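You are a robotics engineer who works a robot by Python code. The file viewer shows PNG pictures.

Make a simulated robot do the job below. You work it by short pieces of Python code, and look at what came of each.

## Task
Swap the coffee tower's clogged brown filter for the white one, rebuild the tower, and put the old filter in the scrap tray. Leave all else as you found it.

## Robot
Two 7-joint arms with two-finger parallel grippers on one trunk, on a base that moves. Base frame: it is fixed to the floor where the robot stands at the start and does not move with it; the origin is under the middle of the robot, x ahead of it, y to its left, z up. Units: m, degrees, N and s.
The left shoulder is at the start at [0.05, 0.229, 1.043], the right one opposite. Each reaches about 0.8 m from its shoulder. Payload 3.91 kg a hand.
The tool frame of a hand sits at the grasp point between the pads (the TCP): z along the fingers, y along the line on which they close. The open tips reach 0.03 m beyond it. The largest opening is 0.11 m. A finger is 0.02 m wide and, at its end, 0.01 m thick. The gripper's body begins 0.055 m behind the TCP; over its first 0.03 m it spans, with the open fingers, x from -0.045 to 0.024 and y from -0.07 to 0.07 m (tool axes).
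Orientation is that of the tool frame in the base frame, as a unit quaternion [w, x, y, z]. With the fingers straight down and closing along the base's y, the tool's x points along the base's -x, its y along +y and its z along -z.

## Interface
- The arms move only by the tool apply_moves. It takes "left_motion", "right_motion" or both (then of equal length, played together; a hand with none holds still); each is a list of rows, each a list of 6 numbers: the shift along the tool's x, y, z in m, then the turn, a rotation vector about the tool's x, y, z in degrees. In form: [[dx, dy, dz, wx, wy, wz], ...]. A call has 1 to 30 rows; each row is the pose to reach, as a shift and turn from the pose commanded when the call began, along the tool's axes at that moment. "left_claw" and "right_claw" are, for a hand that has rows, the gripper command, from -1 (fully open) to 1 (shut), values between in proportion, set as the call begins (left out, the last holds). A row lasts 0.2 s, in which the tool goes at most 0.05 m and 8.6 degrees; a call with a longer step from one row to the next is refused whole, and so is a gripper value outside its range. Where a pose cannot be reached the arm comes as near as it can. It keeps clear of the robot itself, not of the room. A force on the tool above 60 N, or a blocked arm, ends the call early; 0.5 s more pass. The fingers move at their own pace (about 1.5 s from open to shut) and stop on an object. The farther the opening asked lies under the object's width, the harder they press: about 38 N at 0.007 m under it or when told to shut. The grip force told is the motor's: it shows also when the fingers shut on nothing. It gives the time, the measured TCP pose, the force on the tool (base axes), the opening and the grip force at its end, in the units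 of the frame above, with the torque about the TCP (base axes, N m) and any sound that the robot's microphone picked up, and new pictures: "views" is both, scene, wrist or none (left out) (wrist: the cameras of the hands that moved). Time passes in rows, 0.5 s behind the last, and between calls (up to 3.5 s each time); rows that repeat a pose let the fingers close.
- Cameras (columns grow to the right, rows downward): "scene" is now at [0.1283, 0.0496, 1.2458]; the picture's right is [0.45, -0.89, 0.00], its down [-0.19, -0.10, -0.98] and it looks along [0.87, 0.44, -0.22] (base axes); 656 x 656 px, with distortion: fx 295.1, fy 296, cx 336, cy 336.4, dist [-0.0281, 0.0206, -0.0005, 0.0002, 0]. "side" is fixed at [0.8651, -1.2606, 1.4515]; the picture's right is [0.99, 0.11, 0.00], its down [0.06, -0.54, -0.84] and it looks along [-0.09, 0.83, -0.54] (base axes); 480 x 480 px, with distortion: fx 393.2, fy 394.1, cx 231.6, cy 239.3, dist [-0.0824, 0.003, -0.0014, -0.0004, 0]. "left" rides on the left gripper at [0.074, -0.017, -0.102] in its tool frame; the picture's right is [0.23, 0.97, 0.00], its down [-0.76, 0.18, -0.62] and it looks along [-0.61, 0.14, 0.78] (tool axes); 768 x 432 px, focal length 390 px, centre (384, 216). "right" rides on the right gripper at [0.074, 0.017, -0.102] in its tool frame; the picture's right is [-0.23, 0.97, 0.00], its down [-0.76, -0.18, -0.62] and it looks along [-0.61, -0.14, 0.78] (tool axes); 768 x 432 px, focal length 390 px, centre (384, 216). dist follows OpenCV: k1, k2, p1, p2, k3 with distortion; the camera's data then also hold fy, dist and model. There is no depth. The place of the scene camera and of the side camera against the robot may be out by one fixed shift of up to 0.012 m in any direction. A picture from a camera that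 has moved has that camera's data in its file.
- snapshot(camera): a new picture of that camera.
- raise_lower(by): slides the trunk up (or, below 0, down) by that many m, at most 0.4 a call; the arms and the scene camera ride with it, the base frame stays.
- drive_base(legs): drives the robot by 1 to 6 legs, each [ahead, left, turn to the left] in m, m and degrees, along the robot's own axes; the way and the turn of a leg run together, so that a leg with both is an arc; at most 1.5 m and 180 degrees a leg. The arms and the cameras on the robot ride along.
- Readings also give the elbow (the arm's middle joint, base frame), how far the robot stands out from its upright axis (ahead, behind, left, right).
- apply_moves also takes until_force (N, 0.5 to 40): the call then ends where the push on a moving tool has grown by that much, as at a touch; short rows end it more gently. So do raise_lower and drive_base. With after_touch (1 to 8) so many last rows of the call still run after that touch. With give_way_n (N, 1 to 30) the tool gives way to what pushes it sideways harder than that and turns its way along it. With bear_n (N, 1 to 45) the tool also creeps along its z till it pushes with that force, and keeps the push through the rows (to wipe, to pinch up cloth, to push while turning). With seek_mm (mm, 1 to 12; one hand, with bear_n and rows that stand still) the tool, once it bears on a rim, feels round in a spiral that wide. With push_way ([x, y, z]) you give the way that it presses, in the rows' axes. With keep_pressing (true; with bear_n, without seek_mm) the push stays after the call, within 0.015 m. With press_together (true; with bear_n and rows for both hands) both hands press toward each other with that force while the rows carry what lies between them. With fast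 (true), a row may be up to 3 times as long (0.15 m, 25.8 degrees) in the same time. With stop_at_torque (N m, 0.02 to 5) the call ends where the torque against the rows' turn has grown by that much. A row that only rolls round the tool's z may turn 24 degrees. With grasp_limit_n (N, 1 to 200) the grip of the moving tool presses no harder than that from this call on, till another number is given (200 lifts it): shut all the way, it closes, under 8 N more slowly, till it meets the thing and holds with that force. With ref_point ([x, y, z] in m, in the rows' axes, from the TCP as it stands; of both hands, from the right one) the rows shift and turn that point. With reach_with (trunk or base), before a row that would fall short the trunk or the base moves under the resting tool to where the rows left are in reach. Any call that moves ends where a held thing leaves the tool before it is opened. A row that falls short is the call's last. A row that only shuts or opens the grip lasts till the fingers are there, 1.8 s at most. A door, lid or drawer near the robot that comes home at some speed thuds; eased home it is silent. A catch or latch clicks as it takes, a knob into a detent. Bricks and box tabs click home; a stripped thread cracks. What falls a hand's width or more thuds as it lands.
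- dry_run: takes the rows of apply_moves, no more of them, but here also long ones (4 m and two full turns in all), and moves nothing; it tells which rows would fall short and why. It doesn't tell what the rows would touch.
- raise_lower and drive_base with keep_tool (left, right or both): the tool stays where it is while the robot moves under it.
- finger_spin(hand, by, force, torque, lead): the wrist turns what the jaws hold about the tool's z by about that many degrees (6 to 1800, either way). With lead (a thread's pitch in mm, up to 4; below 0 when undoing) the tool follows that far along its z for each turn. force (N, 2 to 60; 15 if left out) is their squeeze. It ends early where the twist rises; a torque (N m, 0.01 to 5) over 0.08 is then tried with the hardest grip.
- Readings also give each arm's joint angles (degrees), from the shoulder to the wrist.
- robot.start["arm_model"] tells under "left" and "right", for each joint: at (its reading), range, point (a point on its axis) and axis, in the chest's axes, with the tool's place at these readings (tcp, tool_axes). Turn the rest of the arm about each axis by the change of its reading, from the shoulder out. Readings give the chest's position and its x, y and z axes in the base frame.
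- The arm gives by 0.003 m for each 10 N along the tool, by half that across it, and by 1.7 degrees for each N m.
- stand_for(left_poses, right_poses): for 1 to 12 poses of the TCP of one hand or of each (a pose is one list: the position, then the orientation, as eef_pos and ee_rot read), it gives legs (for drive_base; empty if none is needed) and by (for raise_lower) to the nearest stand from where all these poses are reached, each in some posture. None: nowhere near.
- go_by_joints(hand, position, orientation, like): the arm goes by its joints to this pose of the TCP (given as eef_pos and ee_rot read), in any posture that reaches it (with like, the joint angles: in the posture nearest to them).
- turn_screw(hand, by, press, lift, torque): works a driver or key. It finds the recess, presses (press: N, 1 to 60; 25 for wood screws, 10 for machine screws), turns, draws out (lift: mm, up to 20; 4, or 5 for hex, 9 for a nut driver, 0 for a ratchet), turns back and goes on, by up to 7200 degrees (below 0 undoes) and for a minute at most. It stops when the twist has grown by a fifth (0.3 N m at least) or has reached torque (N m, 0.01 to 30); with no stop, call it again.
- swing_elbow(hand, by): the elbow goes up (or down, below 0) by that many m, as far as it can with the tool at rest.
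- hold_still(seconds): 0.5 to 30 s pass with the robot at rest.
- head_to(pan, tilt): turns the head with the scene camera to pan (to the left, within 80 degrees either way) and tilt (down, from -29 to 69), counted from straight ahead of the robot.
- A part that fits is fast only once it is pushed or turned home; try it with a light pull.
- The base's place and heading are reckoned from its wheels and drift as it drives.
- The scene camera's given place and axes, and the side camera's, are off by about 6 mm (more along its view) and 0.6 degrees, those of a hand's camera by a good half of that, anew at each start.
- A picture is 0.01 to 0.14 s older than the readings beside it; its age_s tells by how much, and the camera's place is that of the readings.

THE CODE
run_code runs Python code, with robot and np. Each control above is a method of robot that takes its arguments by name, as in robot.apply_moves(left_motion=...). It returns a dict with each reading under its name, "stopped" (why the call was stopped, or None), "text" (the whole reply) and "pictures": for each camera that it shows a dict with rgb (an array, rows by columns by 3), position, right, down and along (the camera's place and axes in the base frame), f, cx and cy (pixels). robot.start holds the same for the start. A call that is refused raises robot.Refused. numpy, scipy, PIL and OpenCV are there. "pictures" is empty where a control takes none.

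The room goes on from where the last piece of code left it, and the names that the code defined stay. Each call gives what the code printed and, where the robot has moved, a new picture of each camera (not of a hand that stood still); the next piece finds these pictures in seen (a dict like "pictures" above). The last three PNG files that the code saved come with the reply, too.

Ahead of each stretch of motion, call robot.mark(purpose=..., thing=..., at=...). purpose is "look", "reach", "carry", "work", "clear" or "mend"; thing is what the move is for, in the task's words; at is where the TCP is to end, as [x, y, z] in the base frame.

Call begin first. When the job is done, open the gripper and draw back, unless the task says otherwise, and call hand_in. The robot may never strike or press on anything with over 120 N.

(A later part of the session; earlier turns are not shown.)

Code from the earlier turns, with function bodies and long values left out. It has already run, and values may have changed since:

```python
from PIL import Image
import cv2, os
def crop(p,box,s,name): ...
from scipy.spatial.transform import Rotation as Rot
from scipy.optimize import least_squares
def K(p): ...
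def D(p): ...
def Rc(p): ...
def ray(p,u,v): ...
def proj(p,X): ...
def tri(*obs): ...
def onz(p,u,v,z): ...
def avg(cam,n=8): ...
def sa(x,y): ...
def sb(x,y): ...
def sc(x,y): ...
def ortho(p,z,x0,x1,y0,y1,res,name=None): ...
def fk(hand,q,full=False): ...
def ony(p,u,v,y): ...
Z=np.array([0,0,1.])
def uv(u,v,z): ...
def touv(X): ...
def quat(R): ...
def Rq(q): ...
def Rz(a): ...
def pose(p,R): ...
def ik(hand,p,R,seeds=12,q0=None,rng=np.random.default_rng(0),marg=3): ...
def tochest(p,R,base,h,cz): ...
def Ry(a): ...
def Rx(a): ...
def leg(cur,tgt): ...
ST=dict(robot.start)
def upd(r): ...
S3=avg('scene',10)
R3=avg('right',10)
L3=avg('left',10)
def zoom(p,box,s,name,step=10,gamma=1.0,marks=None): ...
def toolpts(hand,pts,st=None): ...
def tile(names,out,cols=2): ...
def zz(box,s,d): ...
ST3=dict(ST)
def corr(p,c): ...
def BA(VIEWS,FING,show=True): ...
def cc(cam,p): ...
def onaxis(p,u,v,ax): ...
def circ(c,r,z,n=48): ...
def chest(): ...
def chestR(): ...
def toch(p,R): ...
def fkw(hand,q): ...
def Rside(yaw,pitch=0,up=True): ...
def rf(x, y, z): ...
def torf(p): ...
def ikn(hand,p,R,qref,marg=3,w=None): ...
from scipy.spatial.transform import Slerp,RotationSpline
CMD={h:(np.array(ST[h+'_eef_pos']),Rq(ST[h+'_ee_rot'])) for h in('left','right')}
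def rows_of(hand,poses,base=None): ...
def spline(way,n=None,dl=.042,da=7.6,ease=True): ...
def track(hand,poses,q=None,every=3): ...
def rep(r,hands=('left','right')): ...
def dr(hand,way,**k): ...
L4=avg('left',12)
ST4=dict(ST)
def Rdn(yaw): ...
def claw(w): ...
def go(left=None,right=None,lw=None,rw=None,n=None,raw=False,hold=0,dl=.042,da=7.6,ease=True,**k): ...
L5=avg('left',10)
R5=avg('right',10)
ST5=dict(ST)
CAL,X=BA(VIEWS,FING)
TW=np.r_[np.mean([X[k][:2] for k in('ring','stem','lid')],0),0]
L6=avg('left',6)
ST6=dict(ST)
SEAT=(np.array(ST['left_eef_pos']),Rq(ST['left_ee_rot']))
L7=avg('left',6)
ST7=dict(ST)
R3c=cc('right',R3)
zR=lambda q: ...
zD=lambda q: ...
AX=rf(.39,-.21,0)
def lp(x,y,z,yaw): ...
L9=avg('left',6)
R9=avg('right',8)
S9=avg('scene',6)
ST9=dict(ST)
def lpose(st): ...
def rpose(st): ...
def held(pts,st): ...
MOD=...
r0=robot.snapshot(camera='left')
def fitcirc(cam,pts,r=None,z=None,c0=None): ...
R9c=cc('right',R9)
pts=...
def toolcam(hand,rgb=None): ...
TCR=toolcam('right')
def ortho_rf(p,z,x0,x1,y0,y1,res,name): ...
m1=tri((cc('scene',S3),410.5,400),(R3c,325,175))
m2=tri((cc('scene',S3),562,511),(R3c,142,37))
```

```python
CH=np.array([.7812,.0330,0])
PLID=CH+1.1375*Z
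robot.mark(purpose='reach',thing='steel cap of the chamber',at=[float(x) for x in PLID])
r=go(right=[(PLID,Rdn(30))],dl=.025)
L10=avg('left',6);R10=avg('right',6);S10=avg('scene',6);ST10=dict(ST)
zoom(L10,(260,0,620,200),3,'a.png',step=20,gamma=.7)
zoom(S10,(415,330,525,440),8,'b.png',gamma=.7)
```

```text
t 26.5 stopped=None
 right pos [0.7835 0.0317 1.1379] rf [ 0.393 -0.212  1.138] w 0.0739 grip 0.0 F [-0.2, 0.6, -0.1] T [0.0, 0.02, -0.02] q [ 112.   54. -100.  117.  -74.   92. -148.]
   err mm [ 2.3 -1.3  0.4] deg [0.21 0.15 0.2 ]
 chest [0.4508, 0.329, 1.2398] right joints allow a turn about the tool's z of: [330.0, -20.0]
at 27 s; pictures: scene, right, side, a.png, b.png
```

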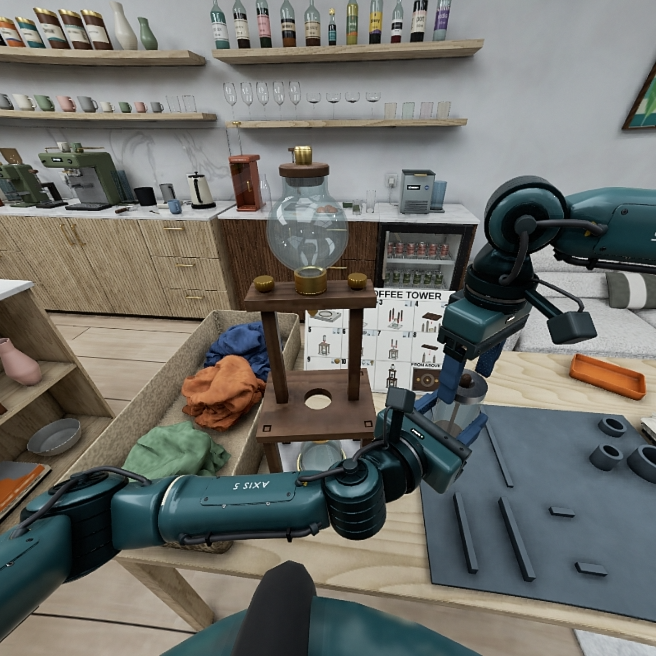

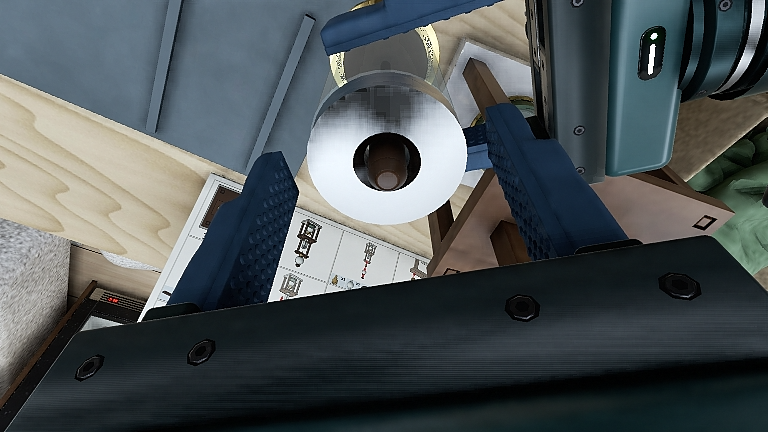

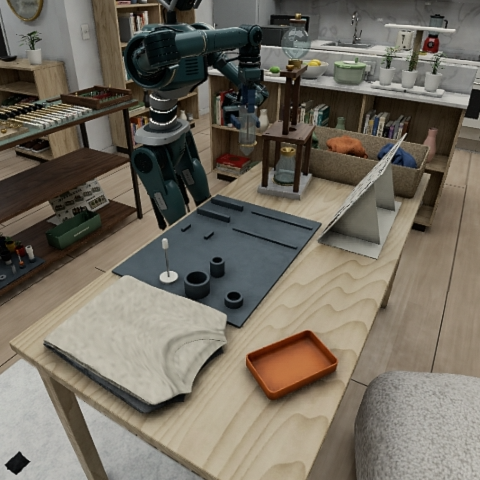

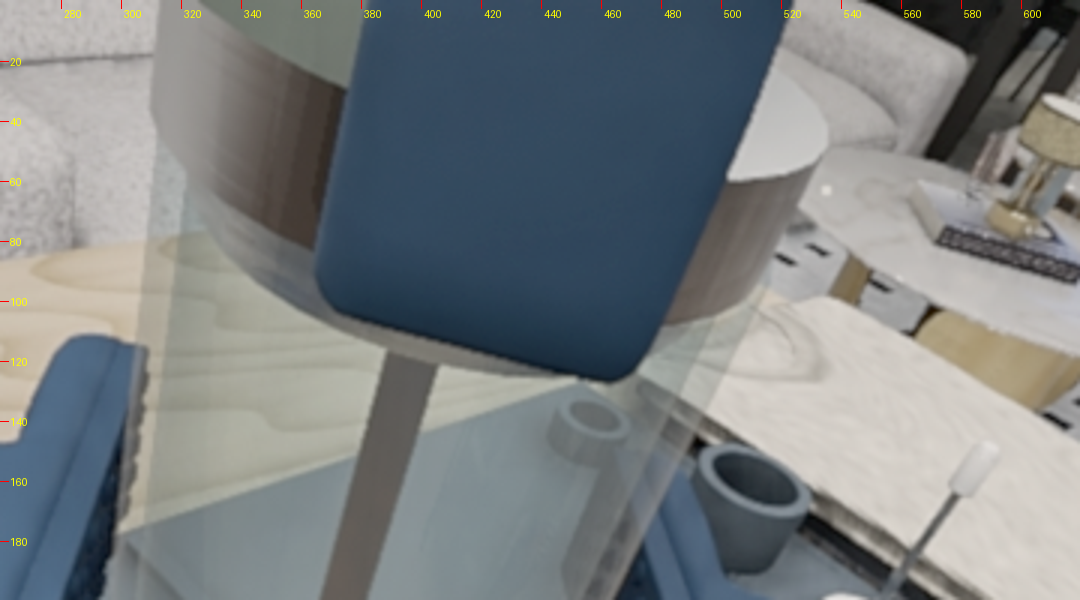

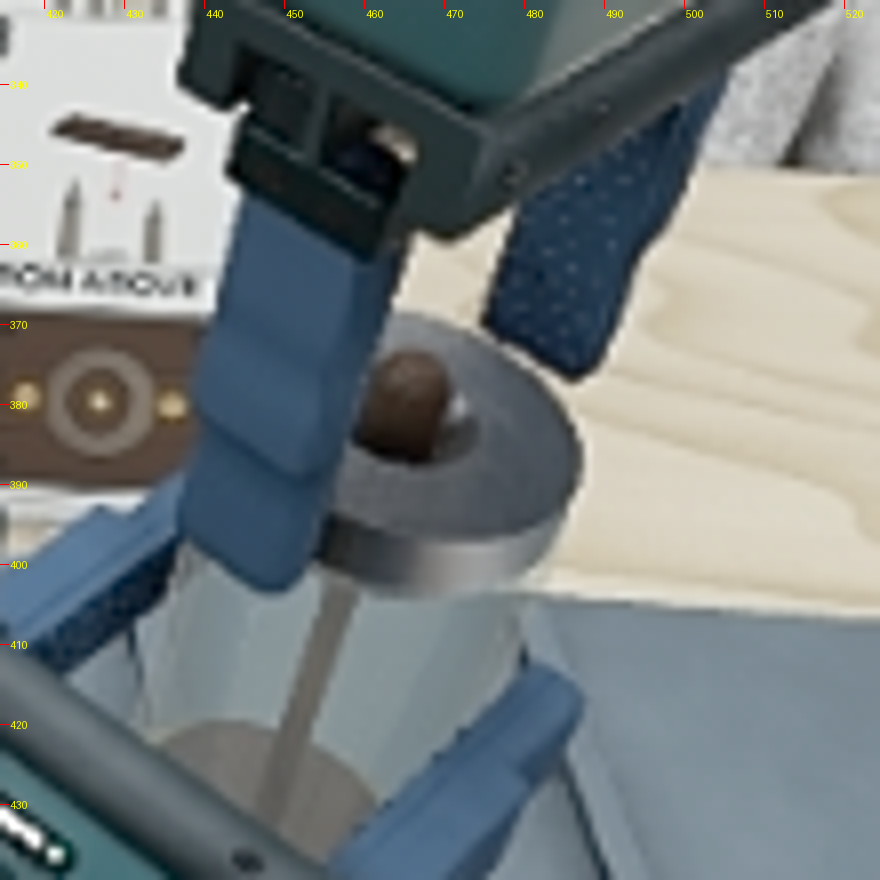

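```python
zoom(R10,(280,50,520,240),5,'a.png',step=20,marks=proj(TCR,np.vstack([circ([0,0],.0286,.0204),circ([0,0],.0286,.0324),circ([0,0],.012,.0204,24)])))
def edgefit(img,cam,c0,r,zc,pol=1,rng=6,n=72,skip=None):
    g=cv2.GaussianBlur(img.astype(np.float32).mean(2),(0,0),.7);from scipy.ndimage import map_coordinates
    P0=proj(cam,circ(c0,r,zc,n));cen=proj(cam,[[c0[0],c0[1],zc]])[0];out=[]
    for i,p in enumerate(P0):
        t=P0[(i+1)%n]-P0[i-1];nrm=np.array([t[1],-t[0]]);nrm/=np.linalg.norm(nrm)
        if nrm@(p-cen)<0:nrm=-nrm
        s=np.arange(-rng,rng,.1);v=map_coordinates(g,[p[1]+s*nrm[1],p[0]+s*nrm[0]],order=1);d=-pol*np.gradient(v)
        k=np.argmax(d)
        if d[k]>1.2 and 3<k<len(s)-4:out.append(p+s[k]*nrm)
    return out
def fitc(cam,pts,r,c0):
    f=lambda x:[np.linalg.norm(onz(cam,u,v,x[2])[:2]-x[:2])-r for u,v in pts]
    s=least_squares(f,c0,x_scale=.001,loss='soft_l1',f_scale=.0002);return s.x,round(float(np.median(np.abs(s.fun))),5),len(pts)
e=edgefit(R10['rgb'],TCR,[0,0],.0286,.0204);print(fitc(TCR,e,.0286,[0,0,.02]))
Lw=cc('left',L10)
for q in[(420,345),(600,380)]:
    o,d=ray(Lw,*zz((260,0),3,{0:q})[0]);p,R=rpose(ST10);o=R.T@(o-p);d=R.T@d
    for yy in(.037,.042,.047):print(q,yy,o+d*(yy-o[1])/d[1])
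o,d=ray(Lw,430,105);print(onaxis(Lw,430,105,CH+ (Lw['position']-CH)*[1,1,0]/np.linalg.norm((Lw['position']-CH)[:2])*.0286),onaxis(Lw,440,51,CH+ (Lw['position']-CH)*[1,1,0]/np.linalg.norm((Lw['position']-CH)[:2])*.0286))
```

```text
(array([0.0008, 0.0009, 0.0211]), 9e-05, 62)
(420, 345) 0.037 [-0.0003  0.037   0.0354]
(420, 345) 0.042 [-0.0006  0.042   0.0328]
(420, 345) 0.047 [-0.0009  0.047   0.0302]
(600, 380) 0.037 [0.0124 0.037  0.0345]
(600, 380) 0.042 [0.0112 0.042  0.032 ]
(600, 380) 0.047 [0.01   0.047  0.0294]
(np.float64(1.1035885054541759), -0.005864723097657112) (np.float64(1.1149353894826877), -0.004292116041520291)
at 27 s; pictures: a.png
```

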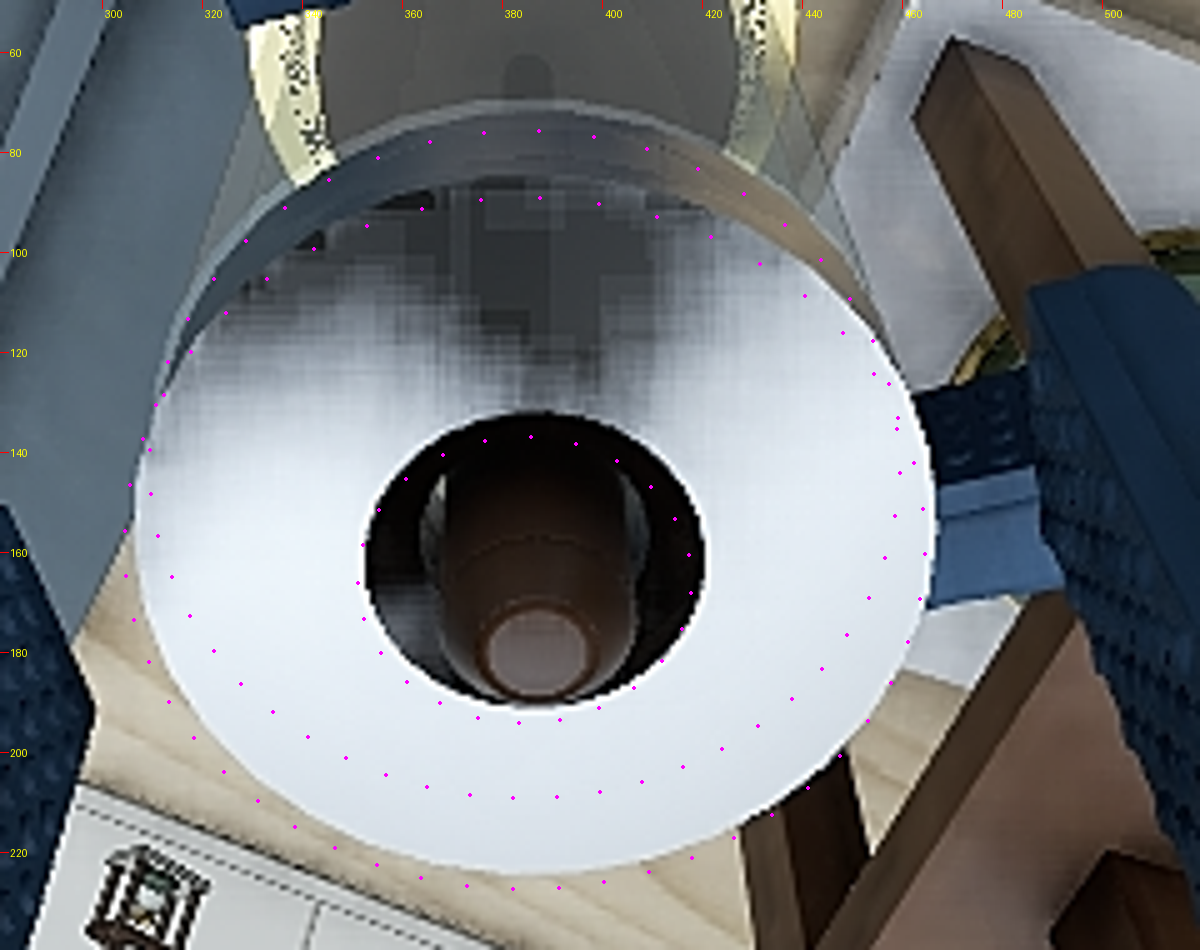

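```python
r=go(right=[CMD['right']],raw=True,rw=0,grasp_limit_n=18,hold=1)
R11=avg('right',4);ST11=dict(ST)
print('left F',ST['left_ft_force'],ST['left_grip_force'])
e=edgefit(R11['rgb'],TCR,[0.0008,0],.0286,.0211);LID0=fitc(TCR,e,.0286,[0,0,.02]);print(LID0)
LIDPLACE=rf(.47,-.352,0)
robot.mark(purpose='carry',thing='steel cap of the chamber',at=[float(x) for x in LIDPLACE+.815*Z])
r=go(right=[(PLID+z*Z,Rdn(30)) for z in(.004,.009,.015,.023,.033,.044)],raw=True,until_force=7)
print('left F',ST['left_ft_force'],ST['left_grip_force'])
L12=avg('left',8);R12=avg('right',6);S12=avg('scene',6);ST12=dict(ST)
zoom(S12,(415,310,535,440),8,'a.png',gamma=.7)
```

```text
t 28.2 stopped=None
 right pos [0.7837 0.032  1.1382] rf [ 0.393 -0.212  1.138] w 0.0563 grip 19.1 F [-0.1, 0.3, 0.1] T [-0.05, -0.01, -0.01] q [ 112.   54. -100.  117.  -74.   92. -148.]
   err mm [ 2.5 -1.   0.7] deg [0.21 0.15 0.2 ]
 chest [0.4508, 0.3291, 1.2398] right joints allow a turn about the tool's z of: [330.0, -20.0]
left F [0.2, 0.4, -3.0] 25.0
(array([0.0011, 0.0005, 0.021 ]), 0.0001, 54)
t 30.4 stopped=None
 right pos [0.7835 0.032  1.1806] rf [ 0.392 -0.212  1.181] w 0.0564 grip 18.3 F [-0.1, -0.5, -0.8] T [0.0, -0.01, 0.04] q [ 116.   53.  -96.  114.  -70.   97. -149.]
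   err mm [ 2.3 -1.  -0.9] deg [0.31 0.28 0.2 ]
 chest [0.4508, 0.3291, 1.2398] right joints allow a turn about the tool's z of: [330.0, -20.0]
left F [0.4, 0.1, -2.5] 25.3
at 30 s; pictures: scene, right, side, a.png
```

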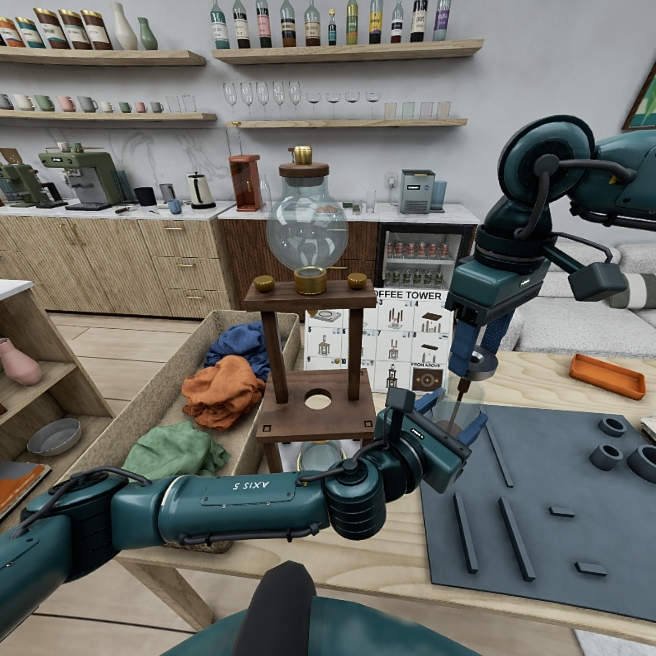

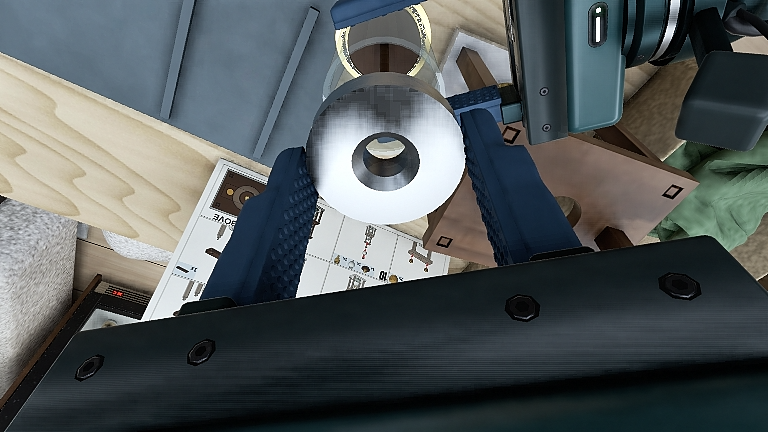

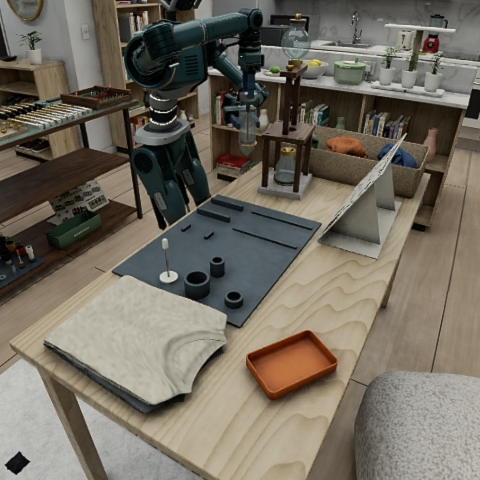

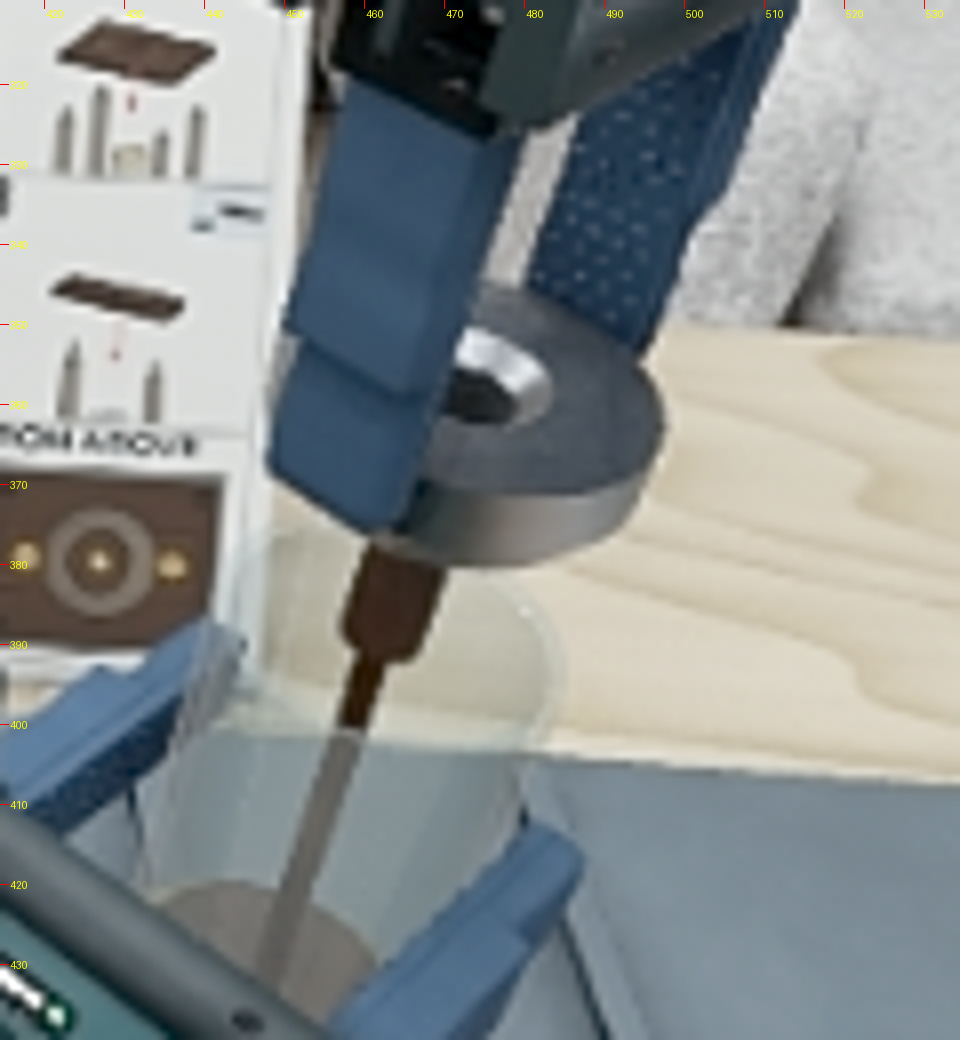

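```python
PLIDUP=CMD['right']
way=[(rf(.425,-.275,1.18),Rdn(26)),(rf(.466,-.346,1.08),Rdn(19)),(LIDPLACE+.95*Z,Rdn(15)),(LIDPLACE+.832*Z,Rdn(15))]
print(robot.dry_run(right_motion=rows_of('right',spline([CMD['right']]+way)))['text'])
r=go(right=way,dl=.04)
r=go(right=[(LIDPLACE+z*Z,Rdn(15)) for z in np.arange(.828,.803,-.003)],raw=True,until_force=3)
print(r['text'])
```

```text
every row is in reach
t 33.5 stopped=None
 right pos [ 0.8267 -0.1235  0.8314] rf [ 0.471 -0.353  0.831] w 0.0564 grip 18.3 F [-0.6, 0.4, -0.6] T [-0.01, 0.01, -0.01] q [  78.   52. -114.   81.  -92.   56. -164.]
   err mm [ 0.3 -1.3 -0.6] deg [0.11 0.   0.12]
 chest [0.4506, 0.329, 1.2396] right joints allow a turn about the tool's z of: [330.0, 0.0]
t 35.6 stopped=stopped in row 8 (right hand): the force on the tool changed by as much as was asked; the commanded pose now lies on the row's line, as far along as the tool got
 right pos [ 0.8275 -0.1229  0.8123] rf [ 0.471 -0.352  0.812] w 0.0564 grip 18.8 F [1.1, 0.3, 0.6] T [0.02, -0.01, -0.02] q [  76.   50. -114.   78.  -92.   54. -165.]
   err mm [0. 0. 0.] deg [0. 0. 0.]
 chest [0.4507, 0.3292, 1.2395] right joints allow a turn about the tool's z of: [330.0, 0.0] | stopped in row 8 (right hand): the force on the tool changed by as much as was asked; the commanded pose now lies on the row's line, as far along as the tool got
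time: 35.6
left_eef_pos: [0.777, 0.0461, 1.0605]
left_ee_rot: [0.379, 0.61, -0.414, 0.559]
left_ft_force: [0.0, 0.4, -2.9]
left_torque: [0.04, -0.01, -0.04]
left_gripper_width: 0.0568
left_grip_force: 25.0
left_joint angles: [51.2, 8.1, -87.5, 108.0, -21.6, -43.2, -107.4]
left_elbow: [0.7918, 0.5093, 1.0467]
right_eef_pos: [0.8275, -0.1229, 0.8123]
right_ee_rot: [0.0, -0.014, 1.0, 0.001]
right_ft_force: [1.1, 0.3, 0.6]
right_torque: [0.02, -0.01, -0.02]
right_gripper_width: 0.0564
right_grip_force: 18.8
right_joint angles: [75.8, 50.5, -114.3, 77.8, -92.1, 53.7, -165.1]
right_elbow: [0.5885, -0.1752, 1.1814]
right joints allow a turn about the tool's z of: [330.0, 0.0]
trunk travel left (down, up): [-0.46, 0.043]
robot x, y, heading: [0.4485, 0.3294, -13.4]
stands out: [0.521, 0.295, 0.306, 0.524]
chest position: [0.4507, 0.3292, 1.2395]
chest axes: [[0.9728, -0.2316, -0.0001], [0.2316, 0.9728, 0.0], [0.0001, 0.0, 1.0]]
head pan, tilt: [-4.9, 34.9]
stopped in row 8 (right hand): the force on the tool changed by as much as was asked; the commanded pose now lies on the row's line, as far along as the tool got
at 36 s; pictures: scene, right, side
```

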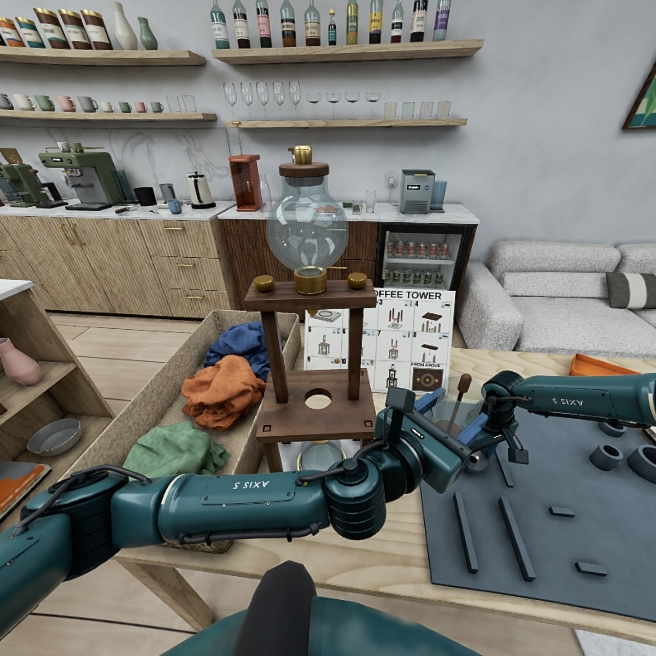

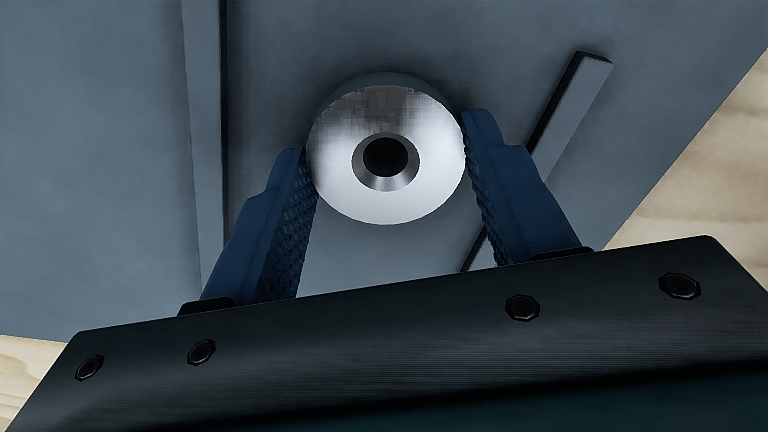

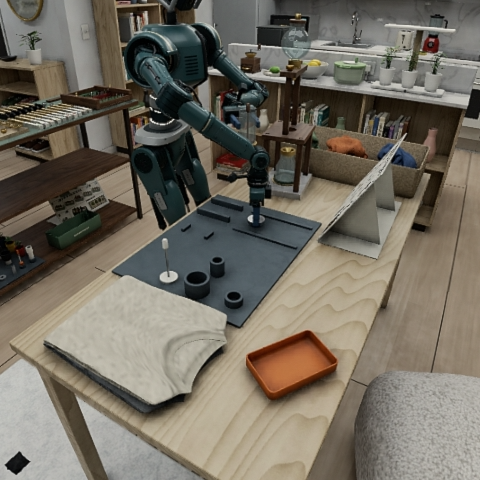

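```python
def go(left=None,right=None,lw=None,rw=None,n=None,raw=False,hold=0,wait=0,dl=.042,da=7.6,ease=True,**k):
    ways={h:w for h,w in(('left',left),('right',right)) if w is not None}
    if raw:pls=ways
    else:
        m=n or max(len(spline([CMD[h]]+w,dl=dl,da=da,ease=ease)) for h,w in ways.items())
        pls={h:spline([CMD[h]]+w,n=m,dl=dl,da=da,ease=ease) for h,w in ways.items()}
    pls={h:[CMD[h]]*wait+list(pl)+[pl[-1]]*hold for h,pl in pls.items()}
    a={h+'_motion':rows_of(h,pl) for h,pl in pls.items()}
    if lw is not None:a['left_claw']=claw(lw)
    if rw is not None:a['right_claw']=claw(rw)
    r=upd(robot.apply_moves(**a,**k))
    for h,pl in pls.items():
        if r['stopped'] is None:CMD[h]=pl[-1]
        else:
            full=[CMD[h]]+pl;m_=np.array(r[h+'_eef_pos']);best=None
            for (p0,R0),(p1,R1) in zip(full[:-1],full[1:]):
                d=p1-p0;t=np.clip((m_-p0)@d/max(d@d,1e-12),0,1);e=np.linalg.norm(p0+t*d-m_)
                if best is None or e<best[0]:best=(e,p0+t*d,Slerp([0,1],Rot.from_matrix([R0,R1]))(t).as_matrix())
            CMD[h]=best[1:]
    rep(r,tuple(pls));return r
R13=avg('right',4);e=edgefit(R13['rgb'],TCR,[0.0008,0],.0286,.0211);print(fitc(TCR,e,.0286,[0,0,.02]))
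CMD['right']=(LIDPLACE+.8123*Z,Rdn(15));LIDDOWN=CMD['right']
robot.mark(purpose='clear',thing='steel cap of the chamber',at=[float(x) for x in LIDPLACE+.86*Z])
r=go(right=[(LIDPLACE+z*Z,Rdn(15)) for z in(.8123,.825,.86)],raw=True,rw=.074)
R14=avg('right',4);ST14=dict(ST)
e=edgefit(R14['rgb'],TCR,[0.0008,0],.0286,.0211+.0477);print(fitc(TCR,e,.0286,[0,0,.07]))
robot.mark(purpose='reach',thing='clogged brown filter',at=[float(x) for x in PLID])
r=go(right=[(LIDPLACE+.96*Z,Rdn(15)),(rf(.466,-.346,1.09),Rdn(19)),(rf(.425,-.275,1.18),Rdn(26)),(CH+1.18*Z,Rdn(30))],rw=.034)
R15=avg('right',6);L15=avg('left',8);ST15=dict(ST)
zoom(R15,(300,0,480,200),5,'a.png',step=20,gamma=.8,marks=proj(TCR,np.vstack([circ([0,0],.0286,.0755),circ([0,0],.0033,.053,12)])))
zoom(L15,(270,0,560,290),3,'b.png',step=20,gamma=.8)
```

```text
(array([0.0011, 0.0005, 0.021 ]), 8e-05, 61)
t 37.1 stopped=None
 right pos [ 0.8284 -0.1227  0.8596] rf [ 0.472 -0.352  0.86 ] w 0.0745 grip 0.2 F [-0.5, 0.2, 0.3] T [-0.02, 0.0, -0.02] q [  81.   55. -113.   84.  -92.   60. -163.]
   err mm [ 2.  -0.5 -0.4] deg [0.11 0.   0.  ]
 chest [0.4508, 0.3291, 1.2395] right joints allow a turn about the tool's z of: [330.0, 0.0]
(array([0.0009, 0.0001, 0.0683]), 8e-05, 72)
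t 40.0 stopped=None
 right pos [0.7821 0.0327 1.1799] rf [ 0.392 -0.212  1.18 ] w 0.0343 grip 0.1 F [0.1, -0.1, -0.7] T [0.02, -0.03, -0.02] q [ 116.   53.  -96.  114.  -70.   97. -148.]
   err mm [ 0.9 -0.3 -0.1] deg [ 0.03 -0.23 -0.05]
 chest [0.4496, 0.3298, 1.2417] right joints allow a turn about the tool's z of: [330.0, -20.0]
at 40 s; pictures: scene, right, side, a.png, b.png
```

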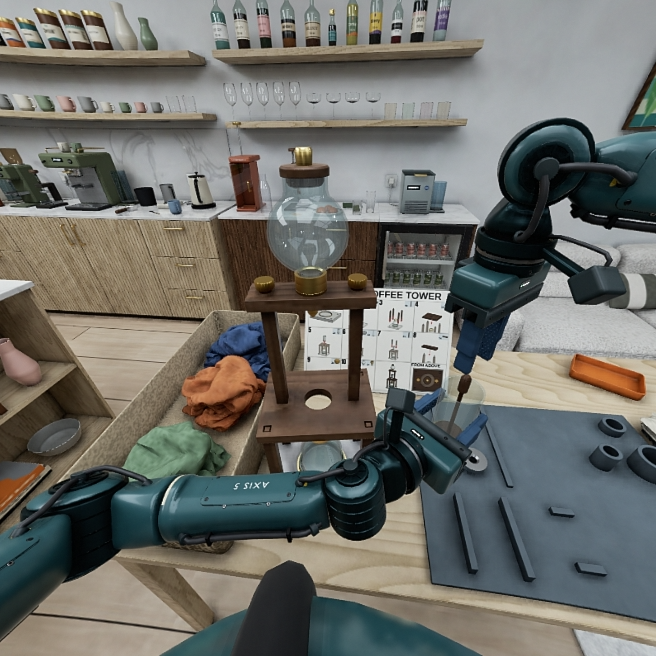

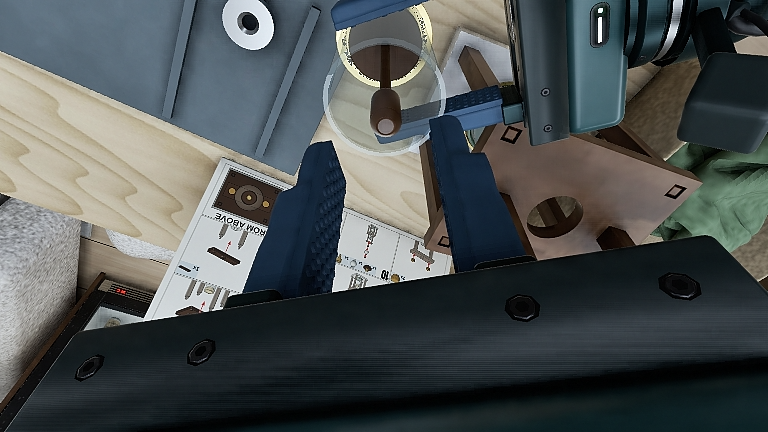

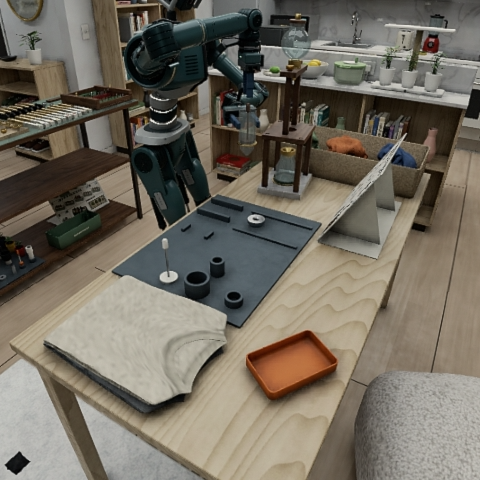

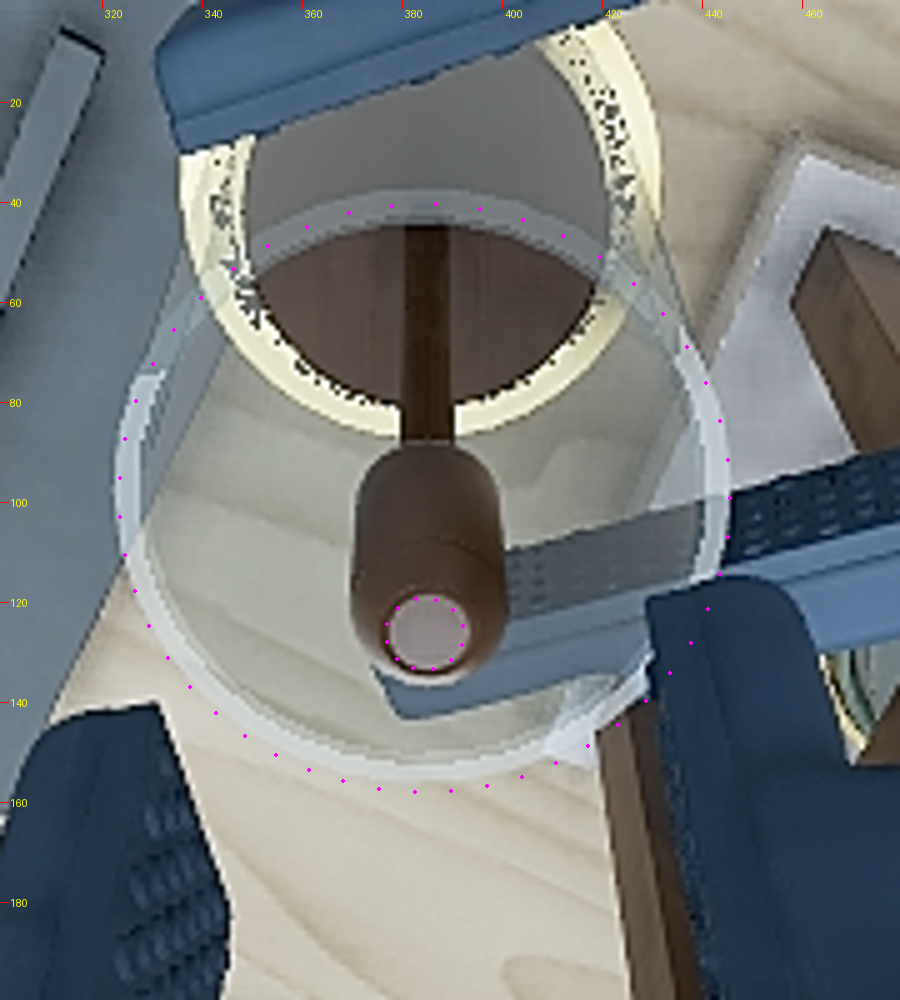

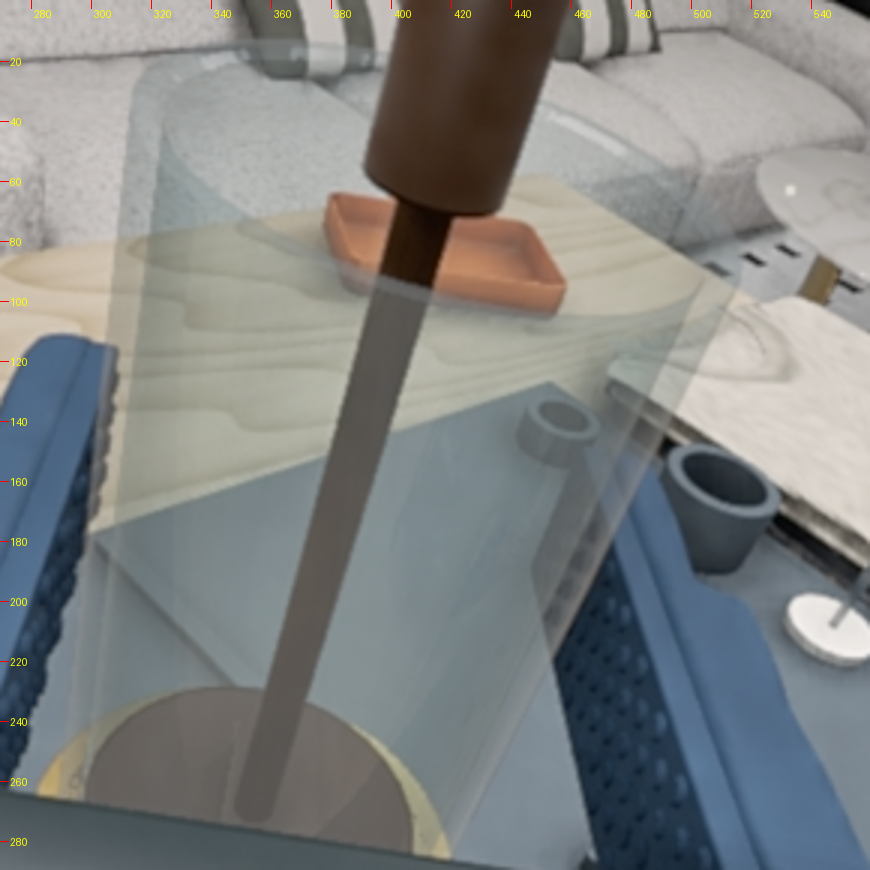

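```python
def ringfit(p,cam,c0,r,z,pol=1):
    e=edgefit(p['rgb'],cam,c0,r,z,pol=pol,rng=4);return fitc(cam,e,r,[c0[0],c0[1],z])
outer=list(zz((300,0),5,dict(enumerate([(115,490),(731,490),(425,188),(420,780),(200,700),(640,690),(205,280),(650,285)]))).values())
inner=list(zz((300,0),5,dict(enumerate([(139,490),(704,490),(425,225),(420,762),(215,680),(625,672)]))).values())
print(fitcirc(TCR,outer,z=.0755,c0=[0,0,.0755]),fitcirc(TCR,inner,z=.0755,c0=[0,0,.0755]),fitcirc(TCR,outer,r=.029,c0=[0,0,.0755]))
r=go(right=[(PLID,Rdn(30))],dl=.02)
r=go(right=[CMD['right']],raw=True,rw=0,grasp_limit_n=20,hold=1)
R16=avg('right',6);L16=avg('left',6);ST16=dict(ST)
if 0.009<ST['right_gripper_width']<0.016:
    OLDPLACE=rf(.345,-.575,0)
    robot.mark(purpose='carry',thing='clogged brown filter',at=[float(x) for x in OLDPLACE+.91*Z])
    r=go(right=[(PLID+.13*Z,Rdn(30))],dl=.016)
    R17=avg('right',8);L17=avg('left',8);S17=avg('scene',6);ST17=dict(ST)
    zoom(R16,(300,0,480,220),4,'t1.png',step=20,gamma=.8);zoom(R17,(300,0,480,220),4,'t2.png',step=20,gamma=.8);tile(['t1.png','t2.png'],'a.png');os.remove('t1.png');os.remove('t2.png')
    zoom(S17,(415,260,545,440),6,'b.png',gamma=.8)
```

```text
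(array([ 0.0012, -0.0001,  0.0755,  0.0287]), np.float64(0.00028485699112059624)) (array([ 0.0011, -0.0003,  0.0755,  0.0262]), np.float64(0.0002139404729980514)) (array([ 0.0004, -0.0003,  0.0776,  0.02  ]), np.float64(0.0002882703224673799))
t 41.1 stopped=None
 right pos [0.7815 0.0322 1.1376] rf [ 0.392 -0.213  1.138] w 0.0343 grip 0.1 F [-0.6, 0.1, 1.9] T [0.0, -0.01, 0.03] q [ 111.   54.  -98.  117.  -75.   92. -148.]
   err mm [ 0.3 -0.8  0.1] deg [ 0.23  0.03 -0.16]
 chest [0.4496, 0.3299, 1.2418] right joints allow a turn about the tool's z of: [330.0, -20.0]
t 43.0 stopped=None
 right pos [0.7811 0.0327 1.1379] rf [ 0.389 -0.212  1.138] w 0.0129 grip 18.7 F [0.0, -0.3, 0.3] T [0.05, -0.04, 0.0] q [ 113.   54. -100.  117.  -74.   92. -148.]
   err mm [-0.1 -0.3  0.4] deg [-0.03  0.23 -0.16]
 chest [0.4517, 0.3294, 1.2405] right joints allow a turn about the tool's z of: [330.0, -20.0]
t 45.4 stopped=None
 right pos [0.7824 0.0317 1.2671] rf [ 0.391 -0.213  1.267] w 0.0129 grip 18.4 F [0.4, 0.4, 0.0] T [0.0, 0.01, 0.02] q [ 124.   49.  -92.  104.  -62.  107. -150.]
   err mm [ 1.2 -1.3 -0.4] deg [-0.16  0.32 -0.16]
 chest [0.4517, 0.3293, 1.2385] right joints allow a turn about the tool's z of: [340.0, -20.0]
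at 45 s; pictures: scene, right, side, a.png, b.png
```

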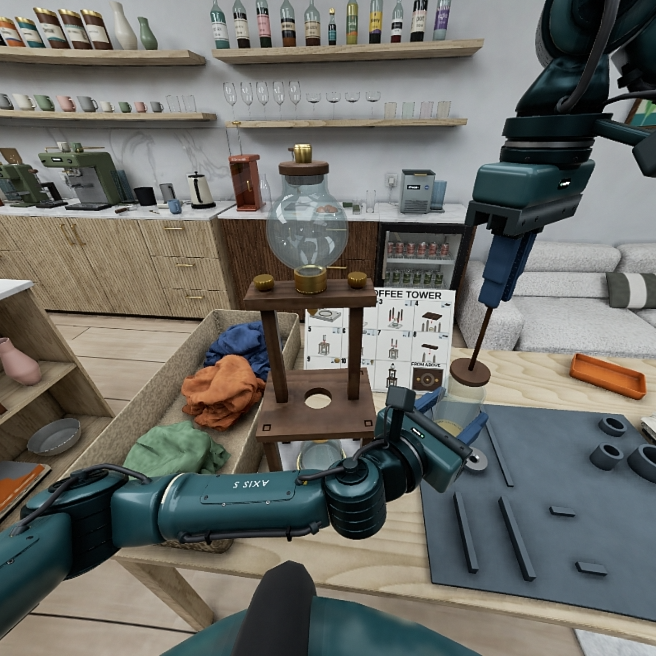

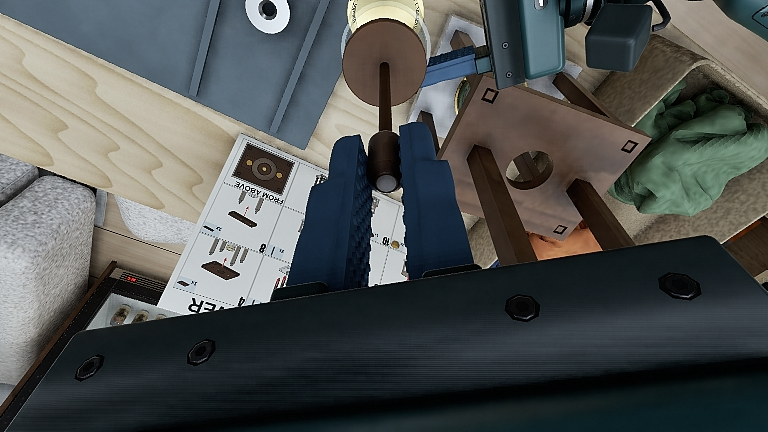

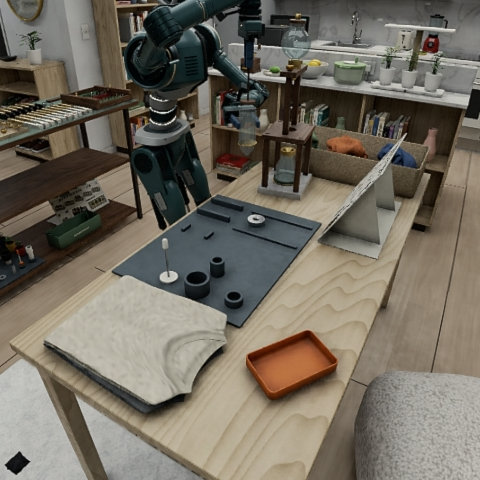

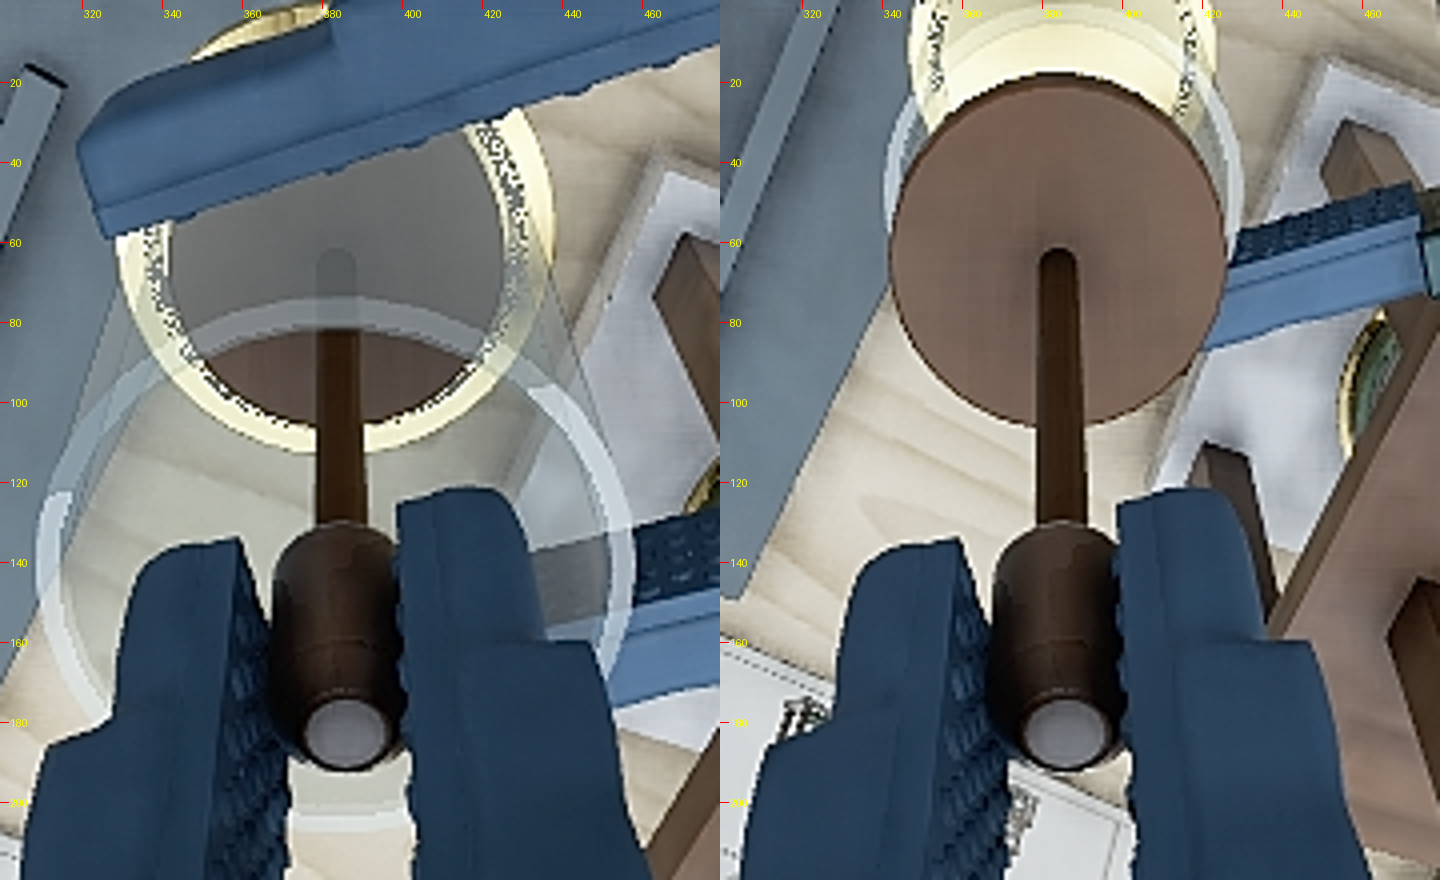

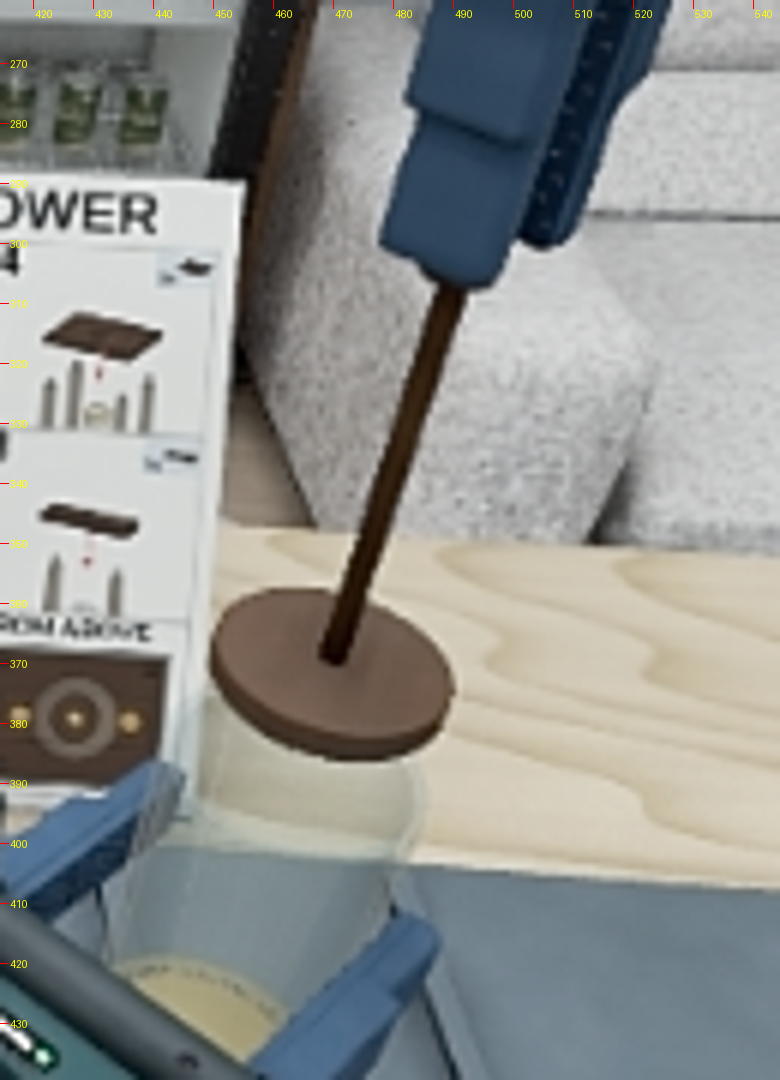

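```python
disc=list(zz((120,0),4,dict(enumerate([(889,262),(1227,262),(1058,86),(1030,426),(940,140),(1178,140),(940,380),(1178,380)]))).values())
OLDDISC=fitcirc(TCR,disc,z=.1305,c0=[0,0,.13]);print(OLDDISC)
PUP=CMD['right']
way=[(rf(.385,-.31,1.25),Rdn(15)),(rf(.36,-.49,1.10),Rdn(-18)),(OLDPLACE+.975*Z,Rdn(-35)),(OLDPLACE+.922*Z,Rdn(-35))]
print(robot.dry_run(right_motion=rows_of('right',spline([CMD['right']]+way)))['text'])
r=go(right=way,dl=.04)
r=go(right=[(OLDPLACE+z*Z,Rdn(-35)) for z in np.arange(.919,.899,-.003)],raw=True,until_force=2.5)
R18=avg('right',6);ST18=dict(ST)
```

```text
(array([-0.0004, -0.0003,  0.13  ,  0.0243]), np.float64(0.00015519125360540805))
every row is in reach
t 48.8 stopped=None
 right pos [ 0.6545 -0.3117  0.9213] rf [ 0.347 -0.576  0.921] w 0.0129 grip 18.7 F [0.3, -0.1, -0.2] T [-0.01, -0.02, 0.01] q [  90.   89. -114.   86.  -88.   66. -149.]
   err mm [ 0.4 -1.8 -0.7] deg [ 0.06 -0.15 -0.01]
 chest [0.4505, 0.3286, 1.2376] right joints allow a turn about the tool's z of: [320.0, -20.0]
t 50.5 stopped=stopped in row 6 (right hand): the force on the tool changed by as much as was asked; the commanded pose now lies on the row's line, as far along as the tool got
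 right pos [ 0.6565 -0.3103  0.9103] rf [ 0.349 -0.574  0.91 ] w 0.0129 grip 18.7 F [-0.1, 0.1, 0.8] T [-0.01, 0.03, 0.02] q [  88.   88. -114.   85.  -88.   64. -149.]
   err mm [ 2.4 -0.4  0. ] deg [-0.05 -0.1  -0.01]
 chest [0.4503, 0.3288, 1.2375] right joints allow a turn about the tool's z of: [320.0, -20.0] | stopped in row 6 (right hand): the force on the tool changed by as much as was asked; the commanded pose now lies on the row's line, as far along as the tool got
at 51 s; pictures: scene, right, side
```

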